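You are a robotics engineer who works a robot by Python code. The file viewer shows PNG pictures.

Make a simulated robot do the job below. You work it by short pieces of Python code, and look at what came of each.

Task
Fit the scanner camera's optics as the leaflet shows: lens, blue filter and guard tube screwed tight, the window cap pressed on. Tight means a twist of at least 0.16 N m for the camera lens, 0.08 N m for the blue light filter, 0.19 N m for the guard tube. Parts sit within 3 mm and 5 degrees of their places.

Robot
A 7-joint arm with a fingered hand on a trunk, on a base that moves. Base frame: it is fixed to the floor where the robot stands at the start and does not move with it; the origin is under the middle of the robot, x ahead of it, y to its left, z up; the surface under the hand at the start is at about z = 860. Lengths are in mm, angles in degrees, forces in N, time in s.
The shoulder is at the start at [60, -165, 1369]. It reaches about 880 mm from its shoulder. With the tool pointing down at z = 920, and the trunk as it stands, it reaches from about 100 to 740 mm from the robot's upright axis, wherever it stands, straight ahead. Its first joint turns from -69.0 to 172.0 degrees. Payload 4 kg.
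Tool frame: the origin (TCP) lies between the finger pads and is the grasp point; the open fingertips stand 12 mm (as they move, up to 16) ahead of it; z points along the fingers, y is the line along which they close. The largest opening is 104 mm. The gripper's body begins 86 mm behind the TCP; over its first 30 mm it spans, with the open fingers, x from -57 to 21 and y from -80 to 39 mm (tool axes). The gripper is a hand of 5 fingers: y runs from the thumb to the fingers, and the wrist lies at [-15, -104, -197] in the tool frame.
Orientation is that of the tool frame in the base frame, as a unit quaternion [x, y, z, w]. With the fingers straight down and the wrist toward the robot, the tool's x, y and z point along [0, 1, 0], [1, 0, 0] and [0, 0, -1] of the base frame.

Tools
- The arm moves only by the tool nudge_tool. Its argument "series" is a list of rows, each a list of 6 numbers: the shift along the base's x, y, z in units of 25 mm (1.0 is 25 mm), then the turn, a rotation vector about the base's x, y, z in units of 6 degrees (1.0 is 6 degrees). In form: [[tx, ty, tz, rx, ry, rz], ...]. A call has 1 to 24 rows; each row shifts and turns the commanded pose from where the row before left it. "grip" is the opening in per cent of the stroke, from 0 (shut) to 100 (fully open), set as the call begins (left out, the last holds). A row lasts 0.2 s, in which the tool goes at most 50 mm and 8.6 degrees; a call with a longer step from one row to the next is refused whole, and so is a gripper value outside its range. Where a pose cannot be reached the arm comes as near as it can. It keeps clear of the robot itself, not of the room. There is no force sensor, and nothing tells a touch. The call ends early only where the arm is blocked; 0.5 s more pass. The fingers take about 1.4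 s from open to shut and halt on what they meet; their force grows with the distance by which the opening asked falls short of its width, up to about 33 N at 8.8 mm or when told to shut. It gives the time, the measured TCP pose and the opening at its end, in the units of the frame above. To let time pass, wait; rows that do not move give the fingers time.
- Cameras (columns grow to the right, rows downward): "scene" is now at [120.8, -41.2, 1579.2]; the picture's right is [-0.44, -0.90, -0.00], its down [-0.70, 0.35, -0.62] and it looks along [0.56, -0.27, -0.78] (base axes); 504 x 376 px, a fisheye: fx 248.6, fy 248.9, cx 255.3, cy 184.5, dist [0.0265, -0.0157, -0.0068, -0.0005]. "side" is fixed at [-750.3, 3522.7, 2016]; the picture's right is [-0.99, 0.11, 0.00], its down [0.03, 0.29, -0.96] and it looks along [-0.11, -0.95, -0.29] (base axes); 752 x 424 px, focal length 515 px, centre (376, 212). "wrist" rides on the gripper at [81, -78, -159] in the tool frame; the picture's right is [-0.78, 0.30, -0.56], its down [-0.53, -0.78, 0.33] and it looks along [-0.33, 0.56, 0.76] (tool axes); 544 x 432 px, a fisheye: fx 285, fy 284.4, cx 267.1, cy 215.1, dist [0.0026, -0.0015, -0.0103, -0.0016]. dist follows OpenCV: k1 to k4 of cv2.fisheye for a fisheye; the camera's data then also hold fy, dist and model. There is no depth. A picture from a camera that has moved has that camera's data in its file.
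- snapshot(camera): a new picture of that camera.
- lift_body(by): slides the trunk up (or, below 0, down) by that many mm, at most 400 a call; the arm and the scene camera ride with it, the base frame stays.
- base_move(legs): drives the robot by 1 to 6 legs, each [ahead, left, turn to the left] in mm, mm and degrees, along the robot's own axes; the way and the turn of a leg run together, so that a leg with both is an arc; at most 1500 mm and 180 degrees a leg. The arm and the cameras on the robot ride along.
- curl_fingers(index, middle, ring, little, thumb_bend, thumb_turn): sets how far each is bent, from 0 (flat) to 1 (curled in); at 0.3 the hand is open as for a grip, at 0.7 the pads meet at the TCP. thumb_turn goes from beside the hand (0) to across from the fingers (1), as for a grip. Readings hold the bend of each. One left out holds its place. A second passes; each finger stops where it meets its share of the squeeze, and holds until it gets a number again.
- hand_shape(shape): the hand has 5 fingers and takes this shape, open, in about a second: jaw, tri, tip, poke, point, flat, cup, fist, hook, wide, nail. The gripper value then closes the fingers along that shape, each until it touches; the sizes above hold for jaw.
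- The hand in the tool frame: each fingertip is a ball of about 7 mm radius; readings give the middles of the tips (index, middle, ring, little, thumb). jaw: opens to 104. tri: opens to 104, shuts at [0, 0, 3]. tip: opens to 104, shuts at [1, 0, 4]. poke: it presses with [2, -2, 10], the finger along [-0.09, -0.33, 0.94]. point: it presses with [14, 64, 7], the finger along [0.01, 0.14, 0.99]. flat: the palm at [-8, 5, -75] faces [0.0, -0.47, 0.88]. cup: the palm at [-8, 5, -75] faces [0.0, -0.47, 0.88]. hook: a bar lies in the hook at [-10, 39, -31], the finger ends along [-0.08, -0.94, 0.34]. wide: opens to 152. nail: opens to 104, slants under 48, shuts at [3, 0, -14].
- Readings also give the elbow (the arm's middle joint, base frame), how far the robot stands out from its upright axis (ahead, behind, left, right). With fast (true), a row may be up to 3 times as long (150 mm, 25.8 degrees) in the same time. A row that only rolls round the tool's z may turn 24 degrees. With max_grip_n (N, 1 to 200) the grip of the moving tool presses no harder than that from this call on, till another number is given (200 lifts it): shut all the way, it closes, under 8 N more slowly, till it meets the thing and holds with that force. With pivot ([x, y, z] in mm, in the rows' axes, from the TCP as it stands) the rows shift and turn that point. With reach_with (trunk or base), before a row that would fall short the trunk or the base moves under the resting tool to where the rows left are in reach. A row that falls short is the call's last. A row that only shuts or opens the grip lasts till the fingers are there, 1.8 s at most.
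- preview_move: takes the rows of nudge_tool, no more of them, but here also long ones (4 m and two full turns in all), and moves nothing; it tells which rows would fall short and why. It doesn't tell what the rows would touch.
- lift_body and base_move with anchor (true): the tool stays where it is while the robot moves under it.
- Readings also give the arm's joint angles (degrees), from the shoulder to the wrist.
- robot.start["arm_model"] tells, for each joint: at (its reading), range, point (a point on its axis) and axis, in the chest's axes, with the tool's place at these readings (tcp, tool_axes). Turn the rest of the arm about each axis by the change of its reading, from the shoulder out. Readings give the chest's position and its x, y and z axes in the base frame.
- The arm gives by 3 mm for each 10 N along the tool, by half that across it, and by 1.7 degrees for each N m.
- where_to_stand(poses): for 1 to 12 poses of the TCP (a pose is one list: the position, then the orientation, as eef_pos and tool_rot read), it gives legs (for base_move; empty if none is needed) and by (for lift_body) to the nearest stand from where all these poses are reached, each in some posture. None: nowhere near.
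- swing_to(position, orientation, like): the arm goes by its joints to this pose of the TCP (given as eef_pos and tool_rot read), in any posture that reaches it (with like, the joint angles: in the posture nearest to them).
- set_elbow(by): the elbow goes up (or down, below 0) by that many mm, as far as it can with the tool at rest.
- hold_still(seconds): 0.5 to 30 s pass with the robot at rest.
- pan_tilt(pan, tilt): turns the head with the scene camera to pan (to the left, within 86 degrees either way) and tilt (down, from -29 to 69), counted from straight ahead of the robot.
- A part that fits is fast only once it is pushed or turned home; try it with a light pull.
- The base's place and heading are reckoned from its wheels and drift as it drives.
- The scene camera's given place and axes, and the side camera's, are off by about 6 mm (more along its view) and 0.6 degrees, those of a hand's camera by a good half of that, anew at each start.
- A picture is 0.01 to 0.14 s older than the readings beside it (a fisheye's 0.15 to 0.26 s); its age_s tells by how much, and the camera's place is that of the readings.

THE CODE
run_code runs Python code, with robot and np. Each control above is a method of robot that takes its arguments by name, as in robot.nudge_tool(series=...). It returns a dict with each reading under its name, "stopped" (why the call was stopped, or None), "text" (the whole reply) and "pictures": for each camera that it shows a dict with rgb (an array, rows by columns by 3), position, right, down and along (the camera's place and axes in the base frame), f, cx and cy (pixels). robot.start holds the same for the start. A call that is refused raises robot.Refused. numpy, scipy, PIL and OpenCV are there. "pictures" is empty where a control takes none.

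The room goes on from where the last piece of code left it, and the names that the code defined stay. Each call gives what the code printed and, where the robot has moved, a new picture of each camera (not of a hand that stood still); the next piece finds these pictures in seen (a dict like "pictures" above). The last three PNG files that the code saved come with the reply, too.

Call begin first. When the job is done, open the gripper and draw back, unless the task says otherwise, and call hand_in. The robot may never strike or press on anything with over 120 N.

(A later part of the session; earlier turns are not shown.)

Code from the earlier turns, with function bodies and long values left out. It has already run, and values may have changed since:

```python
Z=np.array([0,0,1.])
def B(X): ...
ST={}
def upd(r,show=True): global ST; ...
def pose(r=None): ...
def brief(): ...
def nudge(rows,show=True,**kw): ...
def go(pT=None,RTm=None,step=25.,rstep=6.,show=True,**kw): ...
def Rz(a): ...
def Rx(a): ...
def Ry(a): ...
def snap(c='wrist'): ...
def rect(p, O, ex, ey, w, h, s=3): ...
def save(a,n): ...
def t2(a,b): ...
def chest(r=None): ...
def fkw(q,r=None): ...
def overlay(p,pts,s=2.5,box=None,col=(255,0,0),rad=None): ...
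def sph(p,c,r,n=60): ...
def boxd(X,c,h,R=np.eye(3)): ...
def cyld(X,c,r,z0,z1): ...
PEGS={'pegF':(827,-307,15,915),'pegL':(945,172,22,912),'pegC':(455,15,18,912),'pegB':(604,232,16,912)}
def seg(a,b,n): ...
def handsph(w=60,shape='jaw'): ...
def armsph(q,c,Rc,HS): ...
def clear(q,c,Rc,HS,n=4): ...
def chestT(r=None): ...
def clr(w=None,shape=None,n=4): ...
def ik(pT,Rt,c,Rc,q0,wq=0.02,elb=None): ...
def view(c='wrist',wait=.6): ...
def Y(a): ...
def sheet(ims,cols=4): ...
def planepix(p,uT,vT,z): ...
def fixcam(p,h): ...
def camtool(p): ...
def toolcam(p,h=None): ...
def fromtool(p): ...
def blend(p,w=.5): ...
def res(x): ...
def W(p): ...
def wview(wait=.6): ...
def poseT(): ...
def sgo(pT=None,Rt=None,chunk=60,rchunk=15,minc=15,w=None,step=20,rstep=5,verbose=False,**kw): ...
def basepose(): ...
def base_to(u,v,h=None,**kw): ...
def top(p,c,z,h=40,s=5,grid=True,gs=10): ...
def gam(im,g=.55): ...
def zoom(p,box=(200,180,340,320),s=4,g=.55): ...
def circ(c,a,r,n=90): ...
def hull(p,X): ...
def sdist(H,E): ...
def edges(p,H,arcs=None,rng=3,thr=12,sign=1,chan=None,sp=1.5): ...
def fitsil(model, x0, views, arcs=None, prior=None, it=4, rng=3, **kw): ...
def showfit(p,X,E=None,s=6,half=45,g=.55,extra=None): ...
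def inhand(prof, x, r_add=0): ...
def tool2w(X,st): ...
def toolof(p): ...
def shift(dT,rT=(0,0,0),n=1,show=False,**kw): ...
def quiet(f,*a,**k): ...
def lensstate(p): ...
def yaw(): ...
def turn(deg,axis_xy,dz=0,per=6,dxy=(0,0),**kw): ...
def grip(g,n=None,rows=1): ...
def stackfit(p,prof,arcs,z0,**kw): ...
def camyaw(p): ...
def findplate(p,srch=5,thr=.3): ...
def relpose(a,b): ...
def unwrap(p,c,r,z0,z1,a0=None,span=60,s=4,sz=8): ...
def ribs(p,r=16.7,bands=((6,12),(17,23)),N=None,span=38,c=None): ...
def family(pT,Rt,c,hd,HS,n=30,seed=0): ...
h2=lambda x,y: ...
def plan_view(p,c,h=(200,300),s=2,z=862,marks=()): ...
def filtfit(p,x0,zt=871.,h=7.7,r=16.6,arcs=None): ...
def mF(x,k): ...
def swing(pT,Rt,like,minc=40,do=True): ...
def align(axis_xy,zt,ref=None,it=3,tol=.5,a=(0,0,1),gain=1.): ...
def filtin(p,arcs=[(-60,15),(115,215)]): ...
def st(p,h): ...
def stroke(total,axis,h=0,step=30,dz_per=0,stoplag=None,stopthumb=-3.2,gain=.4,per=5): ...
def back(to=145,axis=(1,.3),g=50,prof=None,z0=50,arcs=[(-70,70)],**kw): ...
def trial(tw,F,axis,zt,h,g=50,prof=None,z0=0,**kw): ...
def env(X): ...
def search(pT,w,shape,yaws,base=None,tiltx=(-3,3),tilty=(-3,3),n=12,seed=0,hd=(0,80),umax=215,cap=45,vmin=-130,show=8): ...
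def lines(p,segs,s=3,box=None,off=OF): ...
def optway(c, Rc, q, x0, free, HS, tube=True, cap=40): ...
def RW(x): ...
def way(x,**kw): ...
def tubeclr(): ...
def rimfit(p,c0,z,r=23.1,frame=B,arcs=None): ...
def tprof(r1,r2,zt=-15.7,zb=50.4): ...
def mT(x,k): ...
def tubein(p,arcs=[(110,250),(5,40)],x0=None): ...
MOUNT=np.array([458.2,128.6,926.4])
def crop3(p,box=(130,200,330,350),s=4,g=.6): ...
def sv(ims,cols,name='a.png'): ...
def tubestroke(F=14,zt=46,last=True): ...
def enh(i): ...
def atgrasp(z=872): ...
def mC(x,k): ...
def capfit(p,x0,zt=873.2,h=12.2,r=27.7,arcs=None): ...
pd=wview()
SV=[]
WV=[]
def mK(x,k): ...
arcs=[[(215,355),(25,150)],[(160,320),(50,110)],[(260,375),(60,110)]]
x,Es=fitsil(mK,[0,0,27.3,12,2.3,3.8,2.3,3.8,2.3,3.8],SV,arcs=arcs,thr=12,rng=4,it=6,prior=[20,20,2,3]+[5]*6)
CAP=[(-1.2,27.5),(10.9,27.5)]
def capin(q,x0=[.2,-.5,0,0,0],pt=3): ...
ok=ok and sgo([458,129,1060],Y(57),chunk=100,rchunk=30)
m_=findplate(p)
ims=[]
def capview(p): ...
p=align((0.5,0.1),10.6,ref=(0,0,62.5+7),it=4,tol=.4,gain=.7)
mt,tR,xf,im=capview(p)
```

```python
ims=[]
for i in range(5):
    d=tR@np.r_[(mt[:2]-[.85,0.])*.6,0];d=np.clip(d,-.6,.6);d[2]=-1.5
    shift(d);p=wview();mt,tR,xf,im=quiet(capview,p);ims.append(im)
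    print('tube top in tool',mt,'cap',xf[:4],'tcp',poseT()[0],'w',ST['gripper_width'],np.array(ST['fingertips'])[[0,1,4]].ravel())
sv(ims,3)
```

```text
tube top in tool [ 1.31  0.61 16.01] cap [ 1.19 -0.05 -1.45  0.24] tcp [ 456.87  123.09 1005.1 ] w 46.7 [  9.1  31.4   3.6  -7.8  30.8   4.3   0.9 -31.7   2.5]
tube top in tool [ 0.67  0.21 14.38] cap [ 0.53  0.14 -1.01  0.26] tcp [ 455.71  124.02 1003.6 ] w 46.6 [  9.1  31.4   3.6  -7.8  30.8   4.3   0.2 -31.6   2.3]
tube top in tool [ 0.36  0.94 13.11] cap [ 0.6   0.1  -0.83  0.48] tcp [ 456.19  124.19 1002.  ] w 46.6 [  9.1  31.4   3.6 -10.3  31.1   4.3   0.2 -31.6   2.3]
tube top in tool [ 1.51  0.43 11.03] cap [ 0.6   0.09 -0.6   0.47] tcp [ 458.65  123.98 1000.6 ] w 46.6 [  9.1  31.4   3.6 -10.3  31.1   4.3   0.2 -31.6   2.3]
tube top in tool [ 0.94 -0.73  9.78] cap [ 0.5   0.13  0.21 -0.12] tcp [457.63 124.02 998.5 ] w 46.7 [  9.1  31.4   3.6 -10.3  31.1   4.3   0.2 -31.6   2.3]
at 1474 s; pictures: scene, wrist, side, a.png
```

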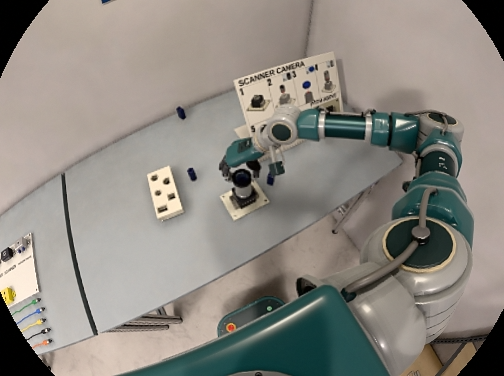

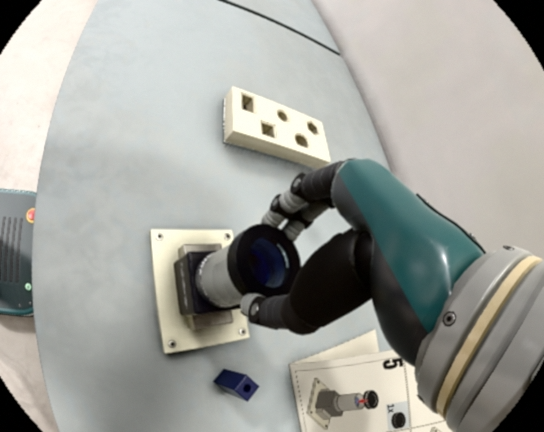

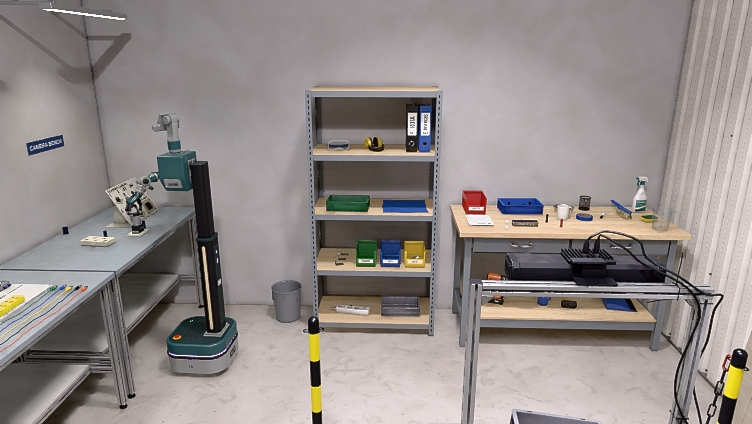

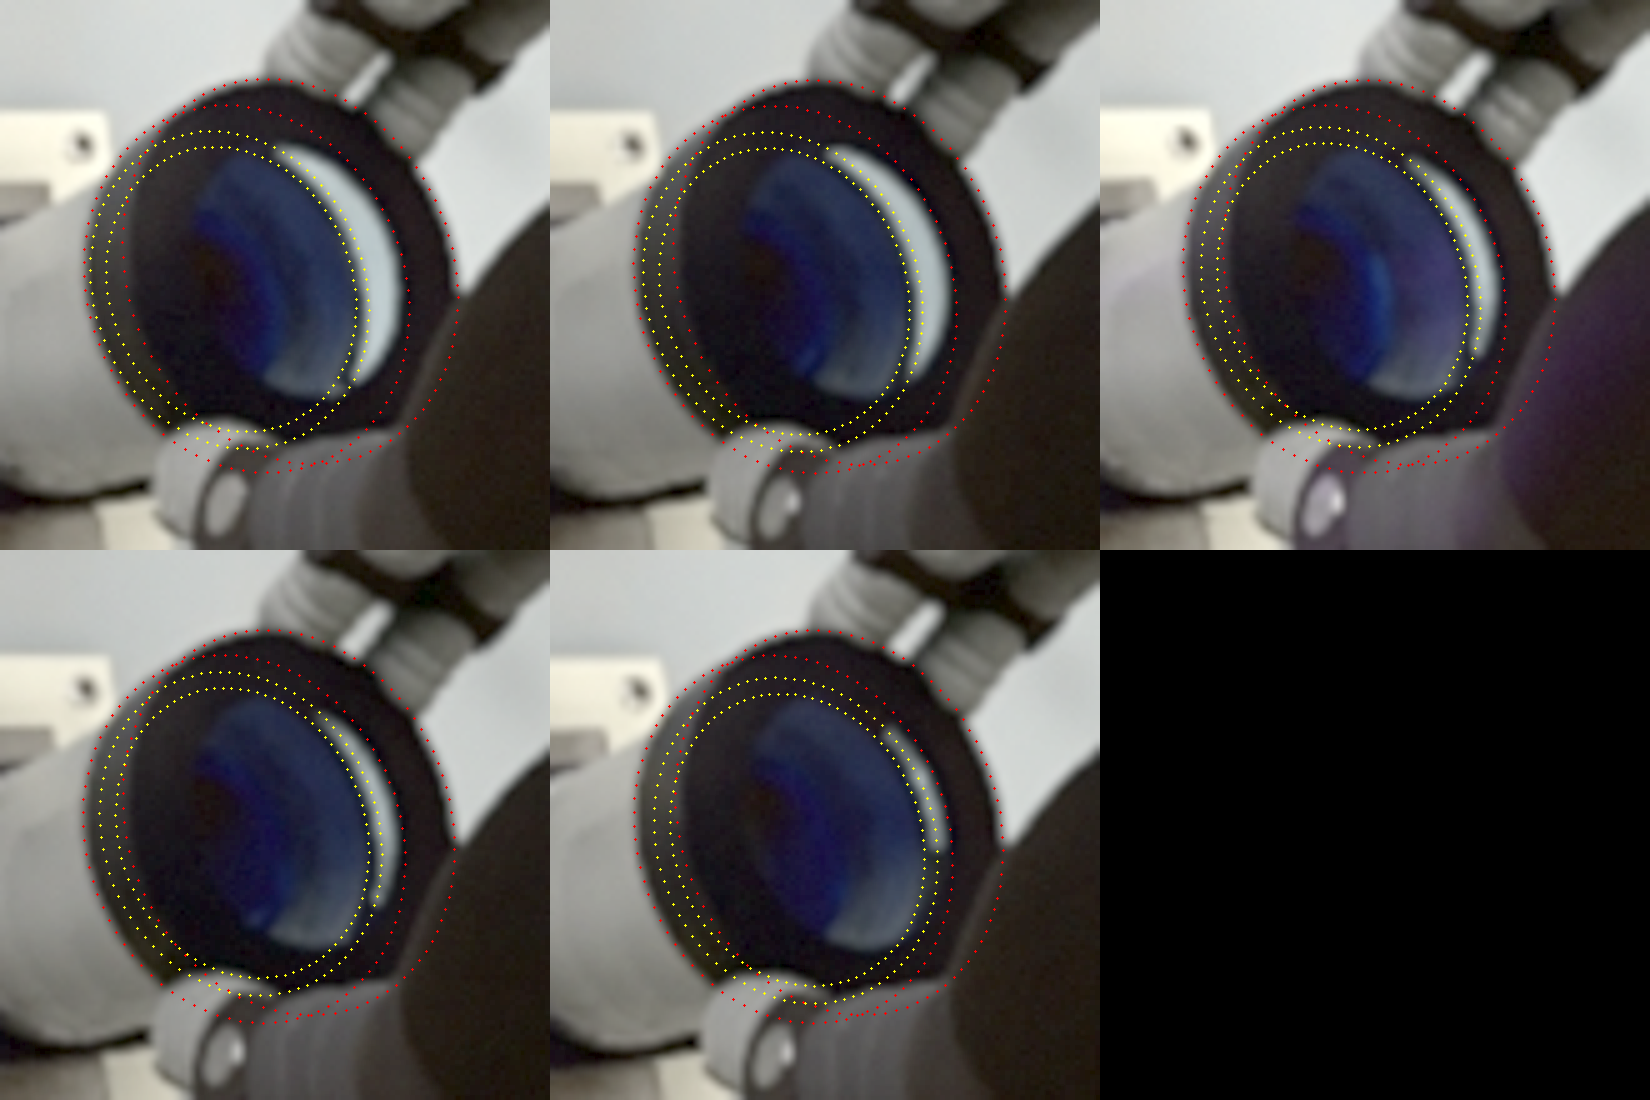

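```python
ims=[]
for i in range(4):
    d=tR@np.r_[(mt[:2]-[.6,0.1])*.5,0];d=np.clip(d,-.5,.5);d[2]=-1.3
    shift(d);p=wview();mt,tR,xf,im=quiet(capview,p);ims.append(im)
    print('tube top in tool',mt,'cap',xf,'tcp',poseT()[0],'w',ST['gripper_width'],np.array(ST['fingertips'])[[0,1,4]].ravel())
    if max(abs(xf[2]),abs(xf[3]))>3: break
sv(ims,2)
```

```text
tube top in tool [ 0.7  -0.32  9.17] cap [ 0.43  0.29  0.03 -0.1  -0.01] tcp [457.82 124.75 998.2 ] w 46.8 [  9.1  31.4   3.6  -9.1  31.1   3.9   0.2 -31.6   2.3]
tube top in tool [ 0.57 -0.35  8.36] cap [ 0.2   0.29  2.03 -0.67  0.01] tcp [457.61 124.82 997.1 ] w 46.7 [  9.1  31.4   3.6  -9.1  31.1   3.9   0.2 -31.6   2.3]
tube top in tool [0.01 0.16 6.89] cap [ 0.87 -0.07 -0.32  0.26 -0.03] tcp [456.86 124.4  996.2 ] w 46.2 [  9.1  31.4   3.6  -9.1  31.1   3.9   0.5 -31.8   3. ]
tube top in tool [ 0.52 -0.26  5.4 ] cap [ 0.96 -0.09 -0.39  0.13 -0.02] tcp [457.75 124.54 994.6 ] w 46.2 [  9.1  31.4   3.6  -9.1  31.1   3.9   0.5 -31.8   3. ]
at 1478 s; pictures: scene, wrist, side, a.png
```

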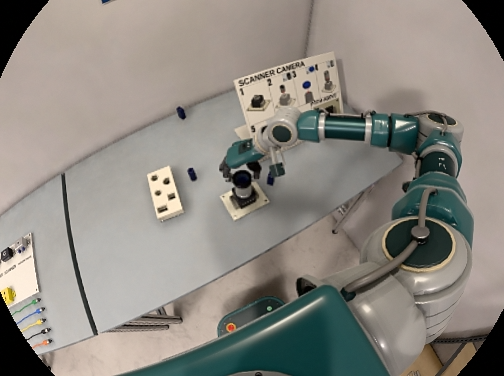

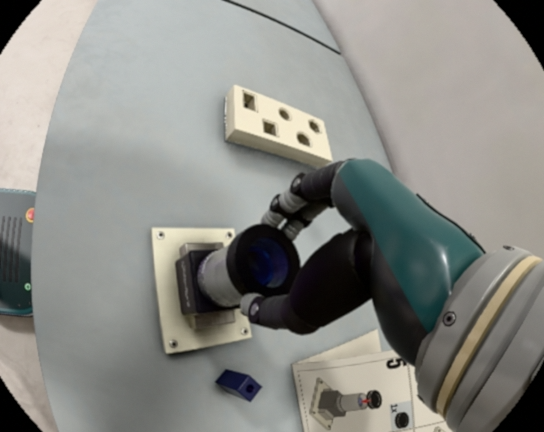

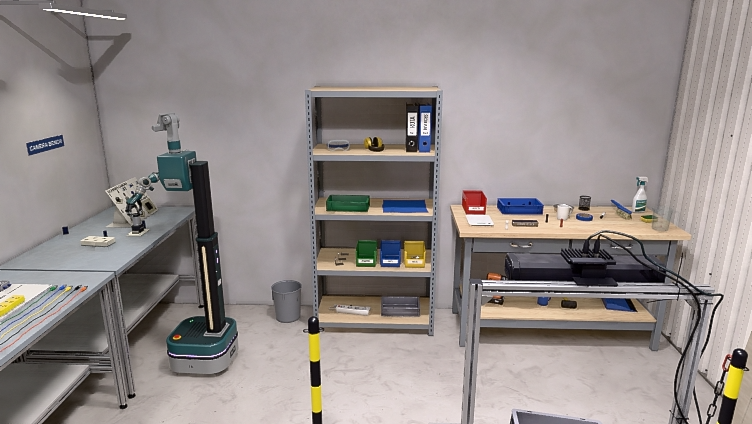

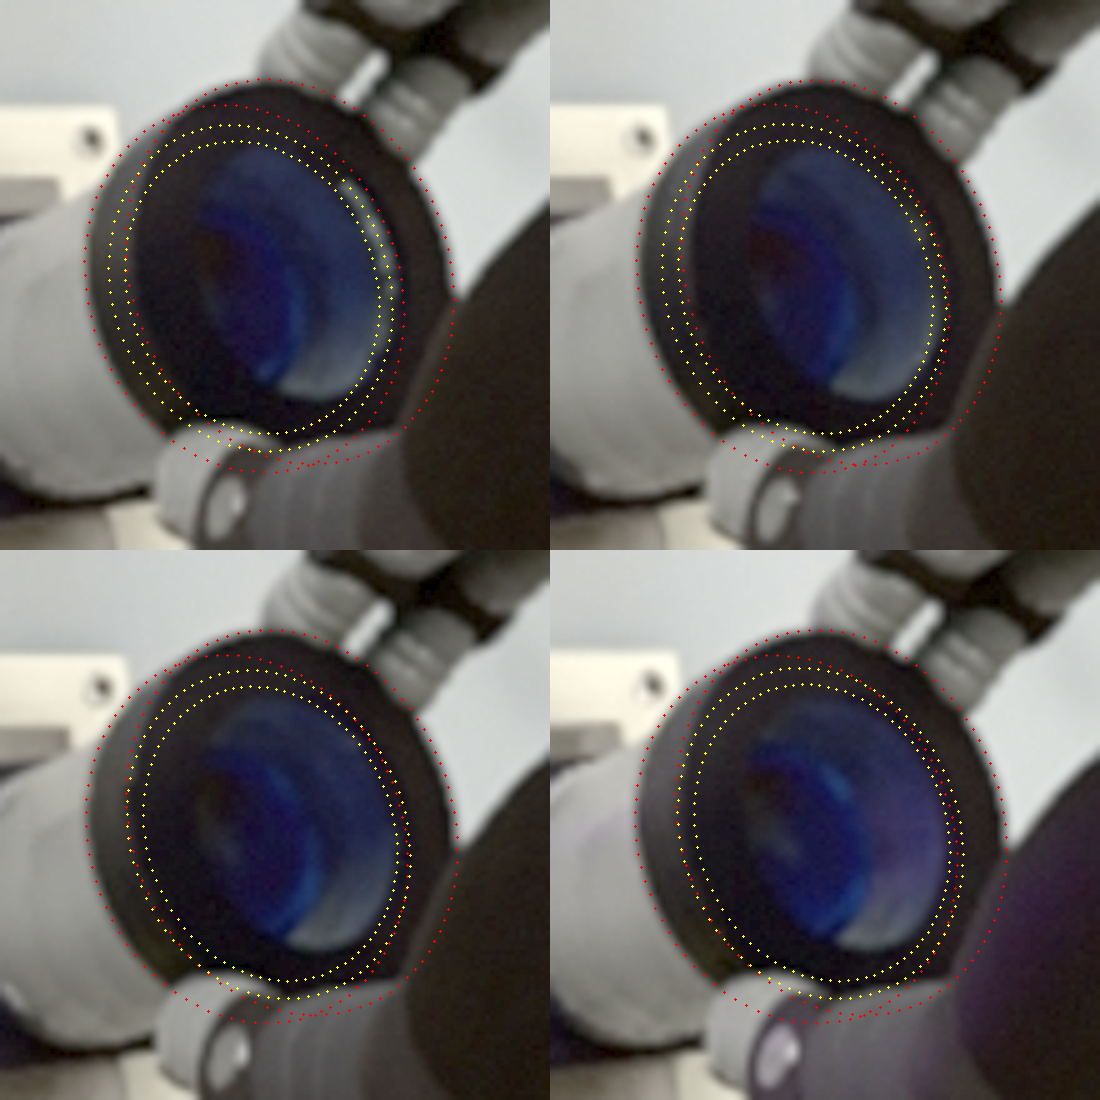

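```python
ims=[];z0=mt[2];cmd=0
for i in range(6):
    d=tR@np.r_[(mt[:2]-[.8,0.])*.4,0];d=np.clip(d,-.4,.4);d[2]=-1.2;cmd+=1.2
    shift(d);p=wview();mt,tR,xf,im=quiet(capview,p);ims.append(im)
    print('cmd',round(cmd,1),'short by',round(mt[2]-(z0-cmd),1),'tube top in tool',mt,'cap',xf,'tcp',poseT()[0],'w',ST['gripper_width'],np.array(ST['fingertips'])[[0,1,4]].ravel())
    if max(abs(xf[2]),abs(xf[3]))>4 or mt[2]-(z0-cmd)>3.2: break
sv(ims,3)
```

```text
cmd 1.2 short by -0.3 tube top in tool [ 0.08 -0.27  3.86] cap [ 0.94 -0.15 -0.66  0.17 -0.03] tcp [457.56 125.12 993.5 ] w 46.2 [  9.1  31.4   3.6  -9.1  31.1   3.9   0.5 -31.8   3. ]
cmd 2.4 short by -0.5 tube top in tool [ 0.81 -0.27  2.48] cap [ 1.18 -0.18 -0.34  0.33 -0.05] tcp [458.14 125.92 991.5 ] w 46.2 [  9.1  31.4   3.6  -9.4  30.3   3.8   0.9 -33.1   2.2]
cmd 3.6 short by 0.1 tube top in tool [ 0.74 -0.44  1.95] cap [ 1.12 -0.08 -0.65  0.35 -0.05] tcp [457.94 125.89 991.3 ] w 46.7 [  9.1  31.4   3.6  -9.4  30.3   3.8   0.9 -33.1   2.2]
cmd 4.8 short by 0.8 tube top in tool [ 0.93 -0.5   1.43] cap [ 0.77  0.12 -0.59  0.71 -0.06] tcp [457.32 124.07 990.5 ] w 46.6 [  9.1  31.4   3.6  -9.4  30.3   3.8   0.9 -33.1   2.2]
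cmd 6.0 short by 2.0 tube top in tool [ 0.41 -0.19  1.43] cap [ 0.4   0.33 -0.75  0.65 -0.08] tcp [457.01 124.12 990.3 ] w 46.8 [  9.1  31.4   3.6  -9.3  30.6   4.3   0.  -33.    3.3]
cmd 7.2 short by 2.9 tube top in tool [ 0.44 -0.4   1.11] cap [ 0.43  0.29 -0.98  0.91 -0.08] tcp [458.02 125.39 990.1 ] w 47.1 [  9.1  31.4   3.6  -9.5  30.1   4.1   0.  -33.    3.3]
at 1484 s; pictures: scene, wrist, side, a.png
```

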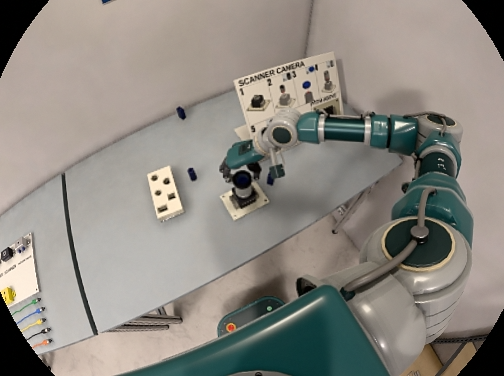

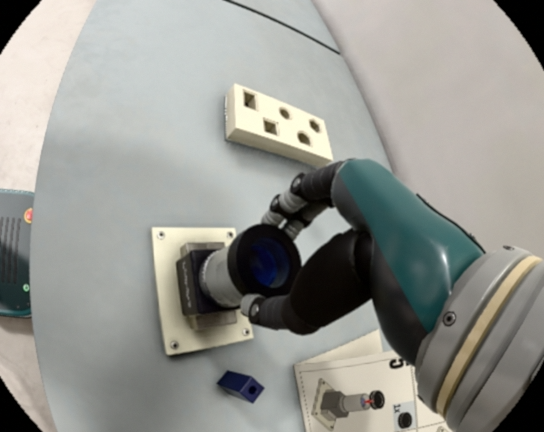

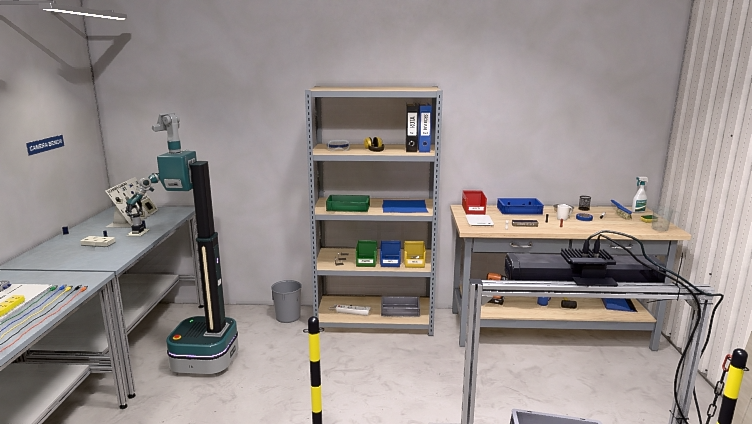

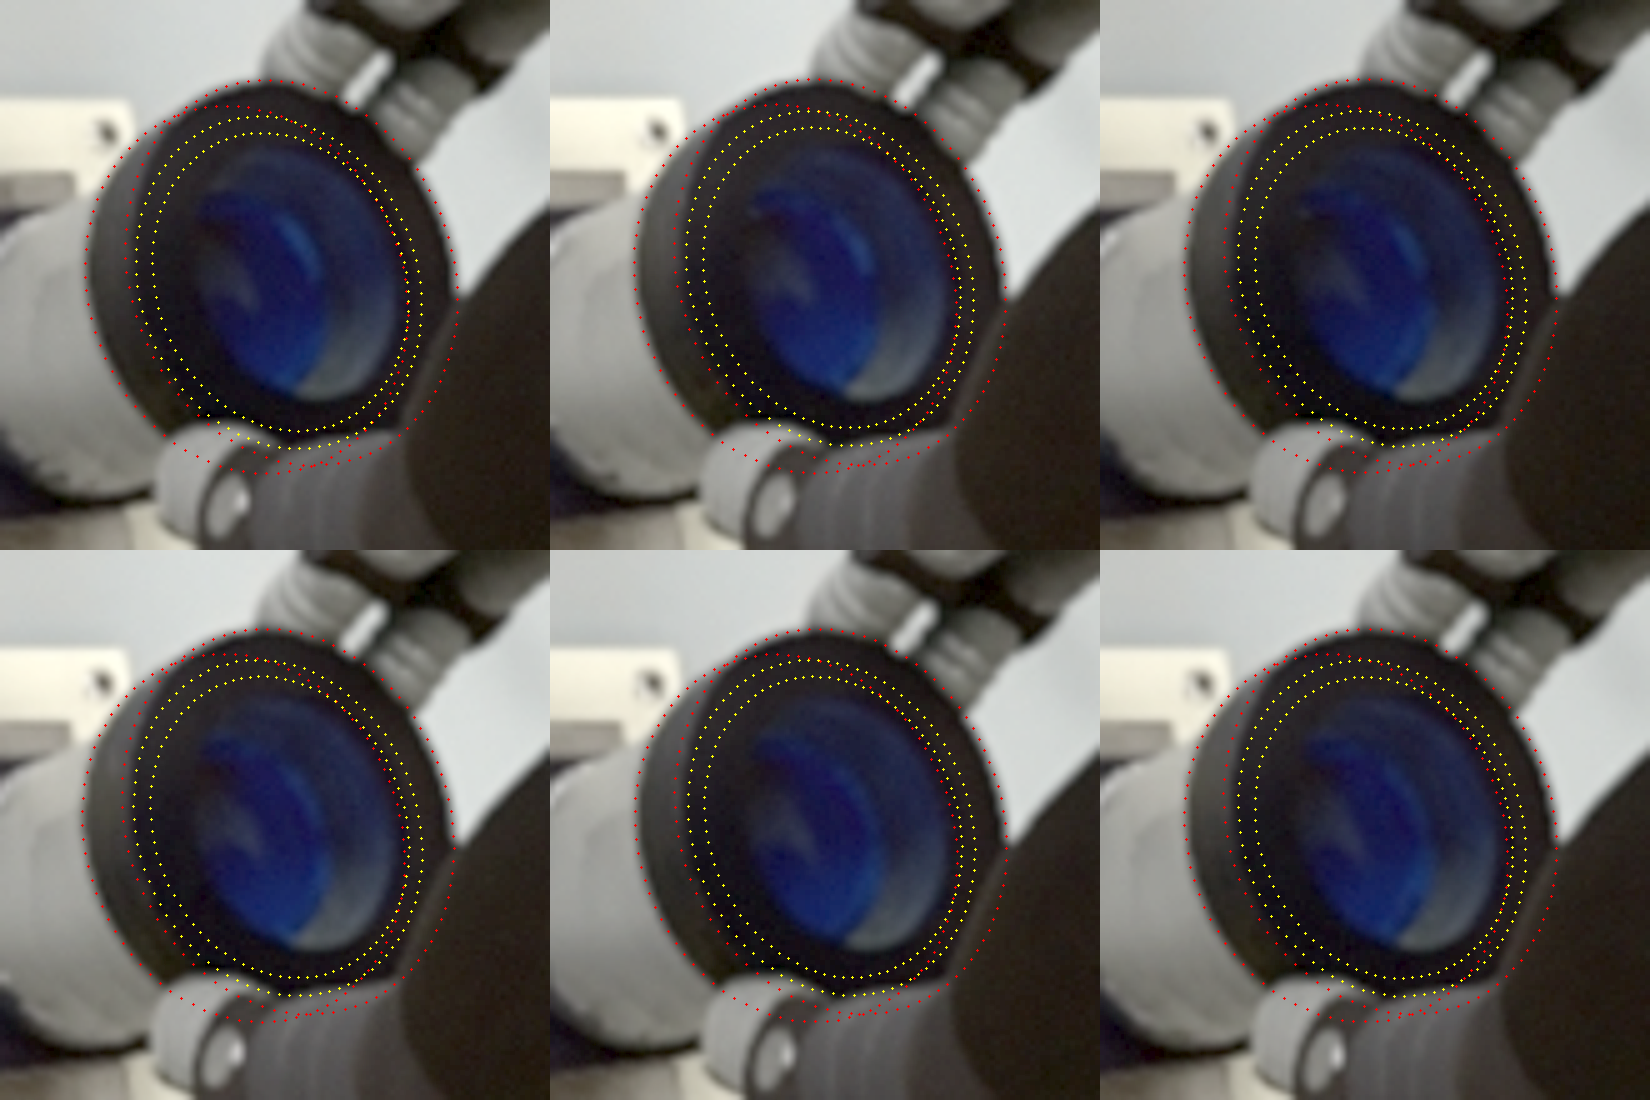

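```python
shift([0,0,2.5]);grip(74)
def capstack(p,arcs=[(-20,235)]):
    m=quiet(findplate,p)
    def mod(x,k):
        a=np.array([np.tan(np.radians(x[3])),np.tan(np.radians(x[4])),1]);a/=np.linalg.norm(a)
        c=np.array([m[0]+x[1],m[1]+x[2],m[2]+x[0]])
        return B(np.vstack([circ(c,a,27.5),circ(c-12*a,a,27.5)]))
    x,E=fitsil(mod,[65,0,0,0,0],[p],arcs=[arcs],prior=[10,.1,.1,.5,.5],thr=8)
    return x,showfit(p,mod(x,0),E[0],5,55)
ims=[]
p=wview();x,im=capstack(p,[(15,235)]);ims.append(im)
shift([0,0,16],n=3)
p=wview();x,im=capstack(p,[(-20,235)]);ims.append(im);PB=p
mt,tR=st(p,65)
sv(ims,2)
```

```text
fit [65.78 -0.21  0.13 -0.97 -1.15] n [99] med|r| 0.11
fit [65.85 -0.19  0.03 -1.4  -0.14] n [108] med|r| 0.11
target in tool [-0.52  0.72 12.79] tcp [ 456.57  124.35 1004.3 ] w 77.0 tips [  8.6  46.1   4.2  -9.   45.8   4.4   0.6 -46.9   3.1]
at 1489 s; pictures: scene, wrist, side, a.png
```

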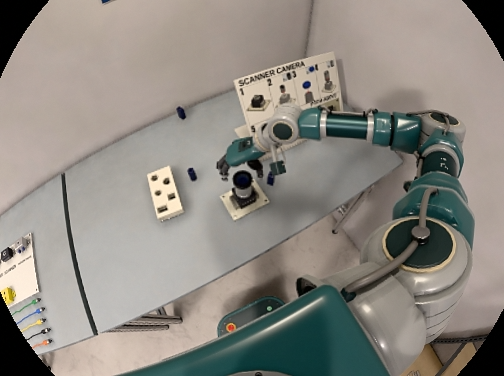

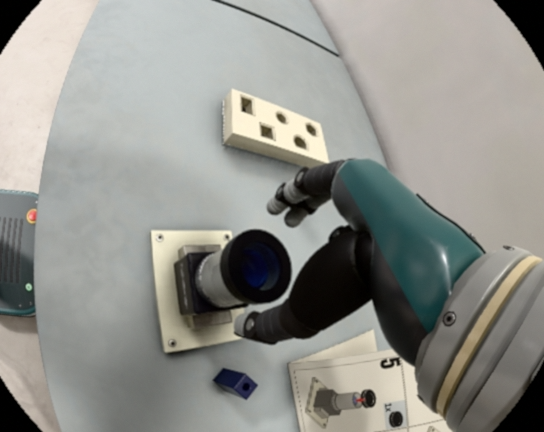

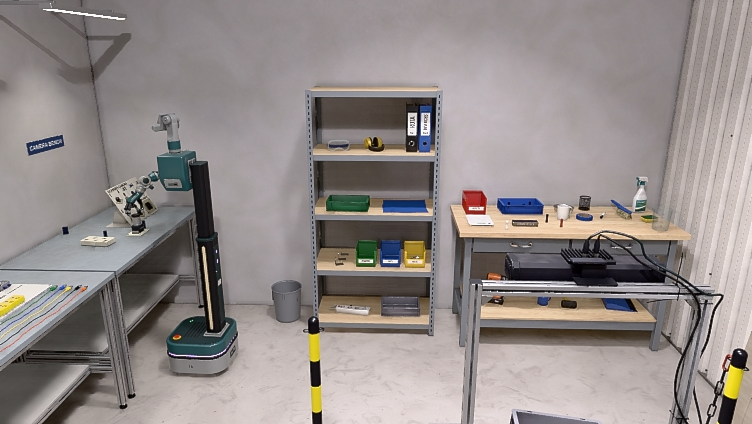

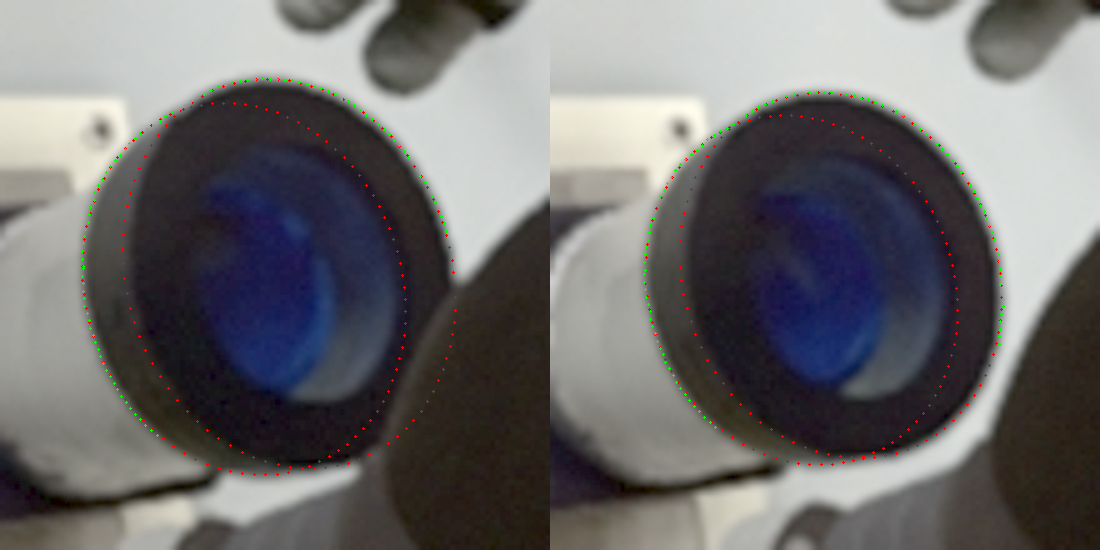

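```python
shift([0,0,6]);grip(27,200)
p=align((0,0.3),14,ref=(0,0,65.8),it=3,tol=.5,gain=.7)
mt,tR=st(p,65.8);ims=[zoom(p,(200,195,330,325),3.5,.6)]
z0=mt[2];cmd=0
for i in range(8):
    d=tR@np.r_[(mt[:2]-[0,.3])*.3,0];d=np.clip(d,-.3,.3);d[2]=-2;cmd+=2
    r=shift(d);p=wview(.5);m=quiet(findplate,p);tp,tR=toolof(p);mt=tR.T@(m[:3]+[0,0,65.8]-tp);ims.append(zoom(p,(200,195,330,325),3.5,.6))
    sh=mt[2]-(z0-cmd);tips=np.array(ST['fingertips'])[[0,1,4]]
    print('cmd',cmd,'short by',round(sh,1),'cap top in tool',mt,'tcp',poseT()[0],'w',ST['gripper_width'],tips.ravel(),r['stopped'])
    if sh>9.5 or r['stopped'] or np.abs(np.abs(tips[:,1])-21.5).max()>4.5: break
sv(ims,3)
```

```text
mount [456.74 124.32 926.17  -0.72] n [(0, 0.77), (1, 0.89), (2, 1.2), (3, 0.8)] res 0.7 in tool [ 0.33 -0.07 83.09]
  need [-0.47  0.01 -3.29] tilt [-0.11  0.    0.  ]
  mount [456.3  124.71 926.4   -0.73] n [(0, 0.93), (1, 0.81), (2, 1.17), (3, 0.9)] res 0.4 in tool [ 0.42  1.7  81.22]
  need [ 0.39  1.5  -1.42] tilt [-0.08 -0.02 -0.  ]
  mount [456.37 125.06 926.77  -0.81] n [(0, 0.96), (1, 0.86), (2, 1.18), (3, 0.82)] res 1.2 in tool [ 0.05 -0.45 78.48]
  need [-0.49 -0.42  1.32] tilt [-0.16 -0.03 -0.  ]
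target in tool [ 0.18 -0.32 12.68] tcp [ 457.14  124.55 1005.2 ] w 27.6 tips [  8.3  20.9   3.8  -9.3  20.8   3.8  -0.4 -21.7   3.3]
cmd 2 short by 1.0 cap top in tool [ 0.76 -0.06 11.65] tcp [ 456.07  123.67 1004.2 ] w 27.7 [  8.3  20.9   3.8  -9.3  20.8   3.8  -0.4 -21.7   3.3] None
cmd 4 short by 3.0 cap top in tool [ 0.25  0.29 11.65] tcp [ 455.89  123.54 1004.2 ] w 28.1 [  8.3  20.9   3.8  -9.3  20.8   3.8  -0.4 -21.7   3.3] None
cmd 6 short by 5.3 cap top in tool [ 0.42 -0.59 11.96] tcp [ 458.04  125.3  1004.5 ] w 27.8 [  8.3  20.9   3.8  -9.3  20.8   3.8   0.3 -23.4   2.6] None
cmd 8 short by 7.0 cap top in tool [-0.09 -0.04 11.72] tcp [ 457.64  125.23 1004.2 ] w 29.6 [  8.3  20.9   3.8  -7.7  20.5   4.8  -0.5 -23.8   3. ] None
cmd 10 short by 9.1 cap top in tool [ 0.    0.1  11.74] tcp [ 457.58  125.02 1004.4 ] w 27.8 [  8.3  20.9   3.8  -8.7  21.1   4.3  -0.4 -22.6   3.8] None
cmd 12 short by 10.8 cap top in tool [-0.33 -0.53 11.44] tcp [ 457.4  125.5 1004.2] w 28.9 [  8.1  21.4   3.5  -7.5  20.8   4.   -0.8 -22.9   3.1] None
at 1500 s; pictures: scene, wrist, side, a.png
```

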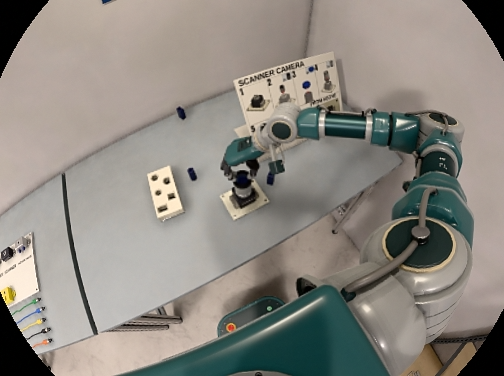

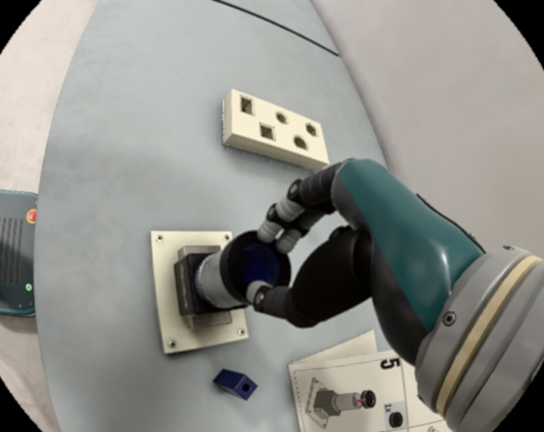

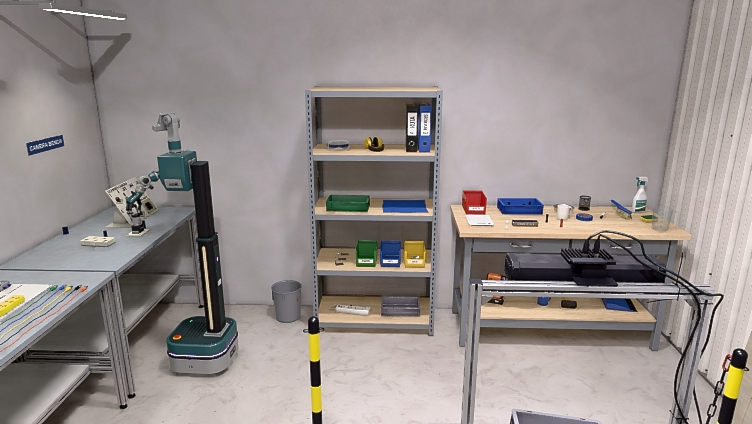

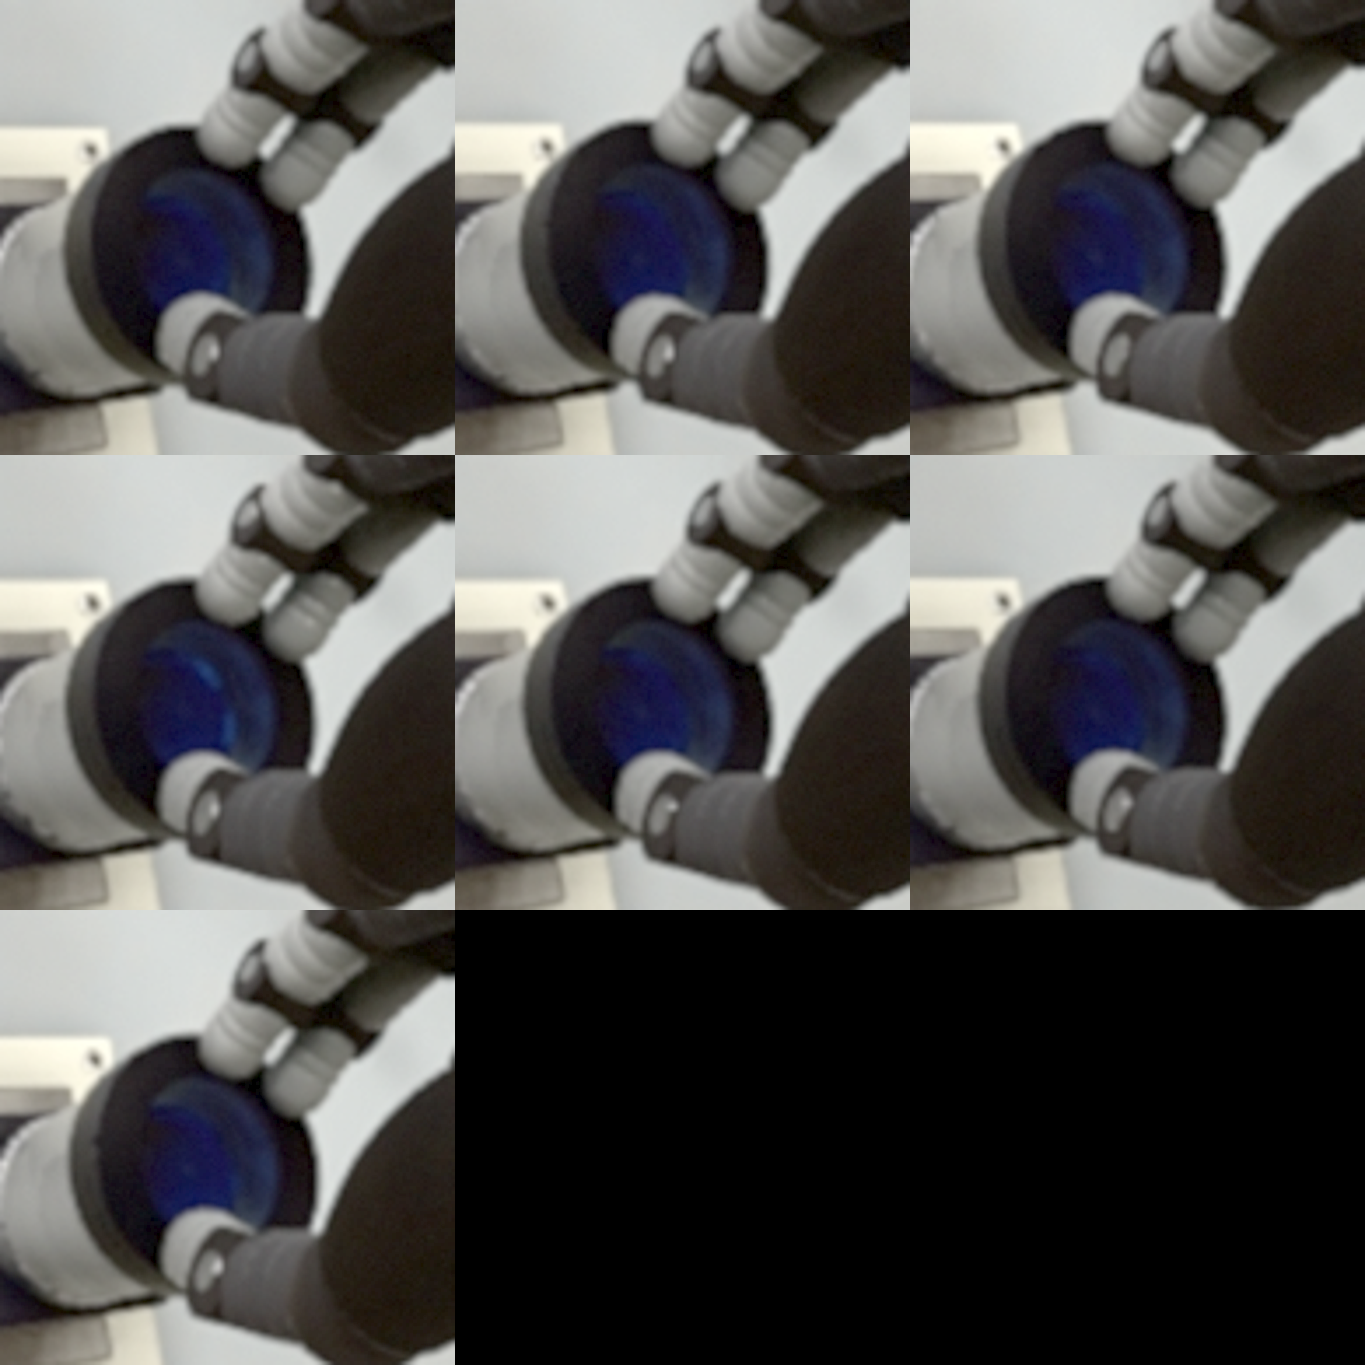

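```python
for dz in (6,4,4):
    shift([0,0,dz]);p=wview(.5);mt,tR=st(p,65.8)
shift([0,0,3]);grip(74)
p=wview();x,im=capstack(p,[(-20,235)])
save(im,'a.png')
```

```text
target in tool [-0.17 -0.78 11.44] tcp [ 457.79  125.56 1004.2 ] w 26.6 tips [  9.   21.4   3.8  -9.1  21.2   3.3   1.7 -18.3   2.8]
target in tool [-0.71  0.4  11.5 ] tcp [ 455.84  123.83 1003.7 ] w 30.0 tips [  8.6  21.    4.8  -9.1  21.2   3.3   0.8 -22.2   2.8]
target in tool [-1.55 -0.   15.39] tcp [ 455.17  124.84 1008.5 ] w 27.5 tips [  7.1  21.1   3.3  -9.1  21.2   3.3   0.5 -21.8   2.5]
fit [65.77 -0.34  0.03 -1.28 -0.13] n [106] med|r| 0.2
at 1506 s; pictures: scene, wrist, side, a.png
```

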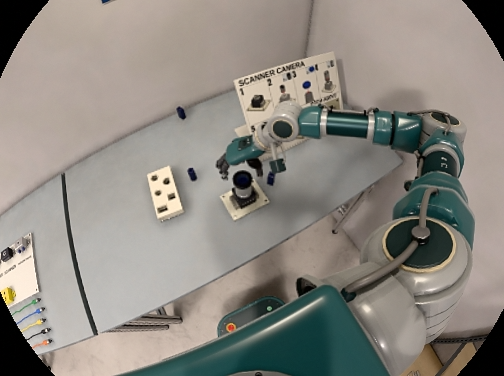

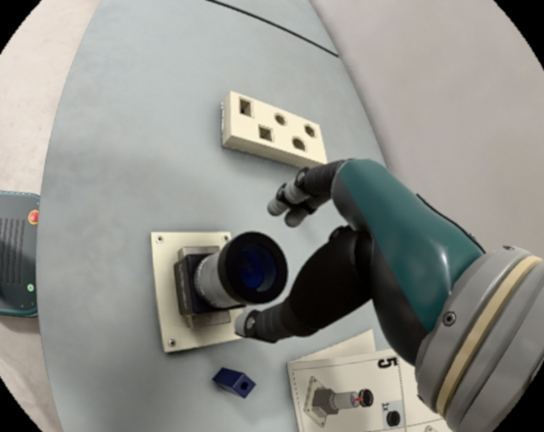

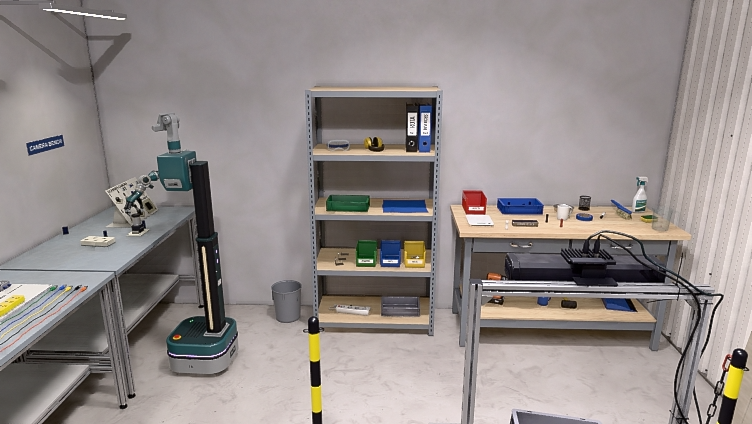

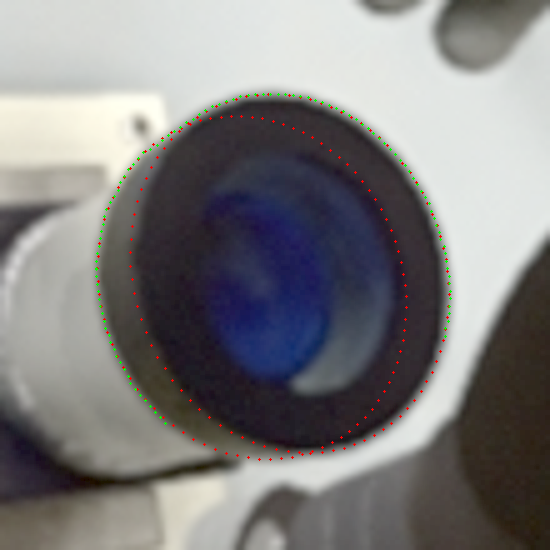

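```python
p=align((0.5,0.),-1.5,ref=(0,0,65.8),it=3,tol=.5,gain=.7)
grip(0,5);grip(0,12,2)
p=wview();mt,tR=st(p,65.8);x,im=capstack(p,[(100,235)]);ims=[im]
for dz in (1.2,1.2,.8):
    shift([0,0,dz]);p=wview(.6);mt,tR=st(p,65.8);x,im=capstack(p,[(100,235)]);ims.append(im)
sv(ims,2)
```

```text
mount [457.09 125.8  926.72  -0.6 ] n [(0, 0.84), (2, 1.38), (3, 0.74)] res 1.0 in tool [-1.39  0.74 82.69]
  need [  1.45  -0.23 -18.4 ] tilt [-0.12 -0.37 -0.  ]
  mount [457.1  125.08 926.66  -0.67] n [(0, 1.02), (2, 1.38), (3, 0.85)] res 0.7 in tool [-0.07 -1.04 65.31]
  need [-0.48 -0.93 -1.01] tilt [-0.22 -0.33 -0.  ]
  mount [457.21 125.04 926.58  -0.66] n [(0, 0.83), (2, 1.29), (3, 0.78)] res 0.7 in tool [ 0.08  0.79 64.27]
  need [0.42 0.58 0.03] tilt [-0.12 -0.31 -0.  ]
target in tool [ 0.49  0.71 -1.9 ] tcp [457.65 124.53 990.6 ] w 49.0 tips [  8.7  31.8   3.9  -7.8  32.2   3.7   0.2 -31.9   2.7]
fit [64.57 -0.02  0.09  0.05 -0.08] n [60] med|r| 0.1
target in tool [ 0.42  0.4  -1.44] tcp [457.54 124.61 990.9 ] w 49.0 tips [  8.7  31.8   3.9  -7.8  32.2   3.7   0.2 -31.9   2.7]
fit [64.93 -0.02  0.21  0.06 -0.1 ] n [59] med|r| 0.1
target in tool [ 0.13  0.55 -0.17] tcp [457.45 123.28 992.8 ] w 48.8 tips [  8.7  31.8   3.9  -7.8  32.2   3.7   0.2 -31.9   2.7]
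fit [64.92 -0.02  0.2   0.05 -0.08] n [59] med|r| 0.1
target in tool [ 0.2   0.36 -0.27] tcp [457.56 123.2  992.9 ] w 48.8 tips [  8.7  31.8   3.9  -7.8  32.2   3.7   0.2 -31.9   2.7]
fit [65.03 -0.02  0.25  0.04 -0.06] n [59] med|r| 0.1
at 1516 s; pictures: scene, wrist, side, a.png
```

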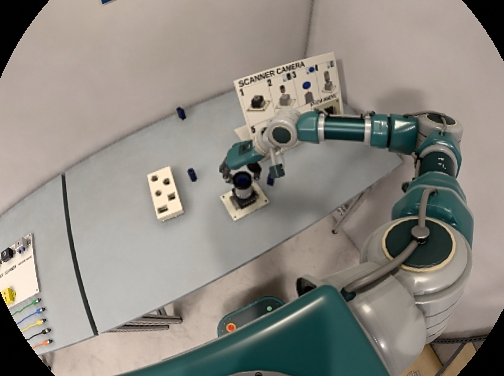

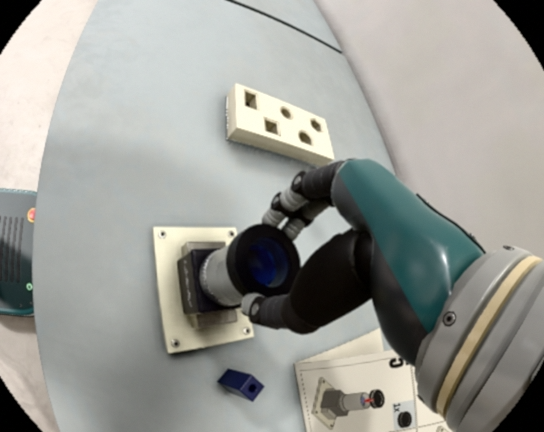

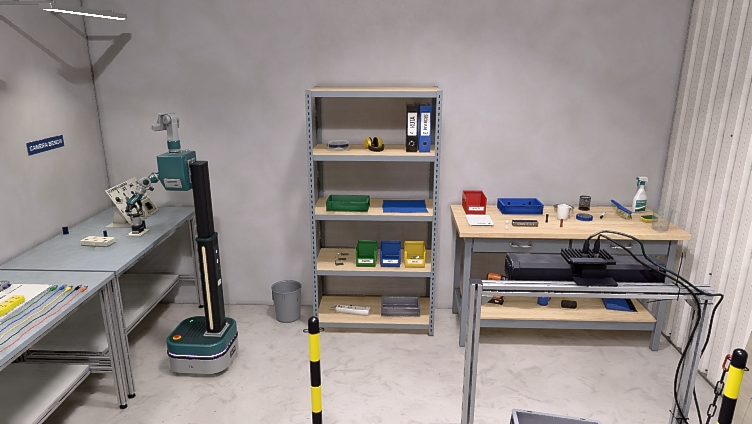

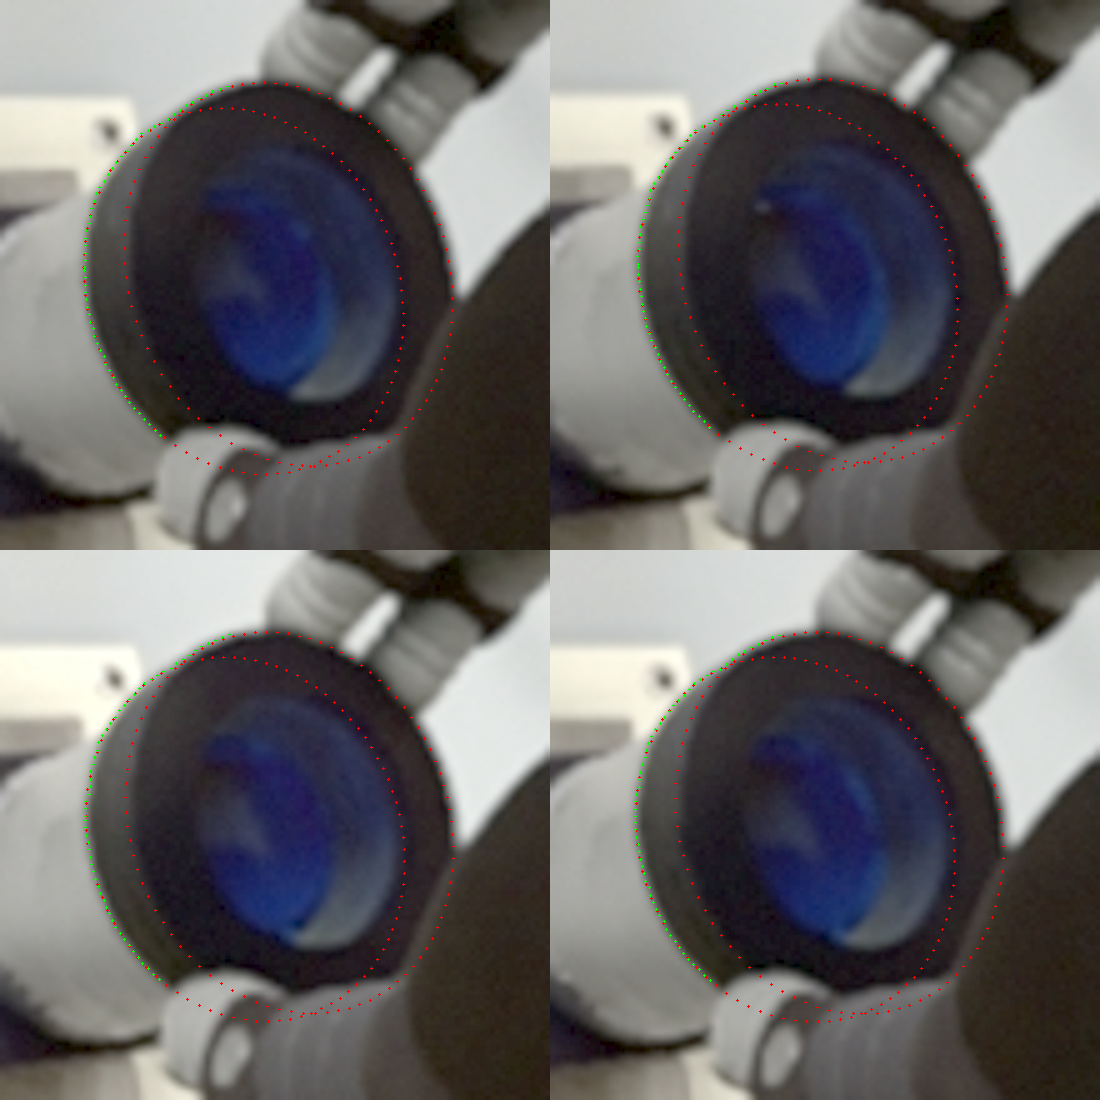

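```python
shift([0,0,1.3]);p=wview(.6);mt,tR=st(p,65.8);x,im=capstack(p,[(100,235)]);ims=[im]
grip(74);p=wview();mt,tR=st(p,65.8);x,im=capstack(p,[(100,235)]);x,im=capstack(p,[(15,235)]);ims.append(im)
shift([0,0,13],n=3);p=wview();x,im=capstack(p,[(-20,235)]);ims.append(im)
sv(ims,3)
```

```text
target in tool [ 0.2  -0.1   3.18] tcp [456.22 124.6  995.6 ] w 48.5 tips [  8.7  31.8   3.9  -8.9  30.6   3.1   1.1 -31.6   2.8]
fit [69.14 -0.02  0.74  0.04 -0.07] n [60] med|r| 0.11
target in tool [-0.09  0.08  3.26] tcp [456.13 124.59 995.5 ] w 76.9 tips [  9.   44.9   3.9  -8.9  45.4   3.9  -0.6 -46.1   3.2]
fit [64.38 -0.03  0.78  0.06 -0.1 ] n [59] med|r| 0.1
fit [65.98 -0.69  0.59 -0.49 -0.81] n [96] med|r| 0.1
fit [66.81 -1.05  0.28 -0.25 -0.26] n [107] med|r| 0.11
at 1521 s; pictures: scene, wrist, side, a.png
```

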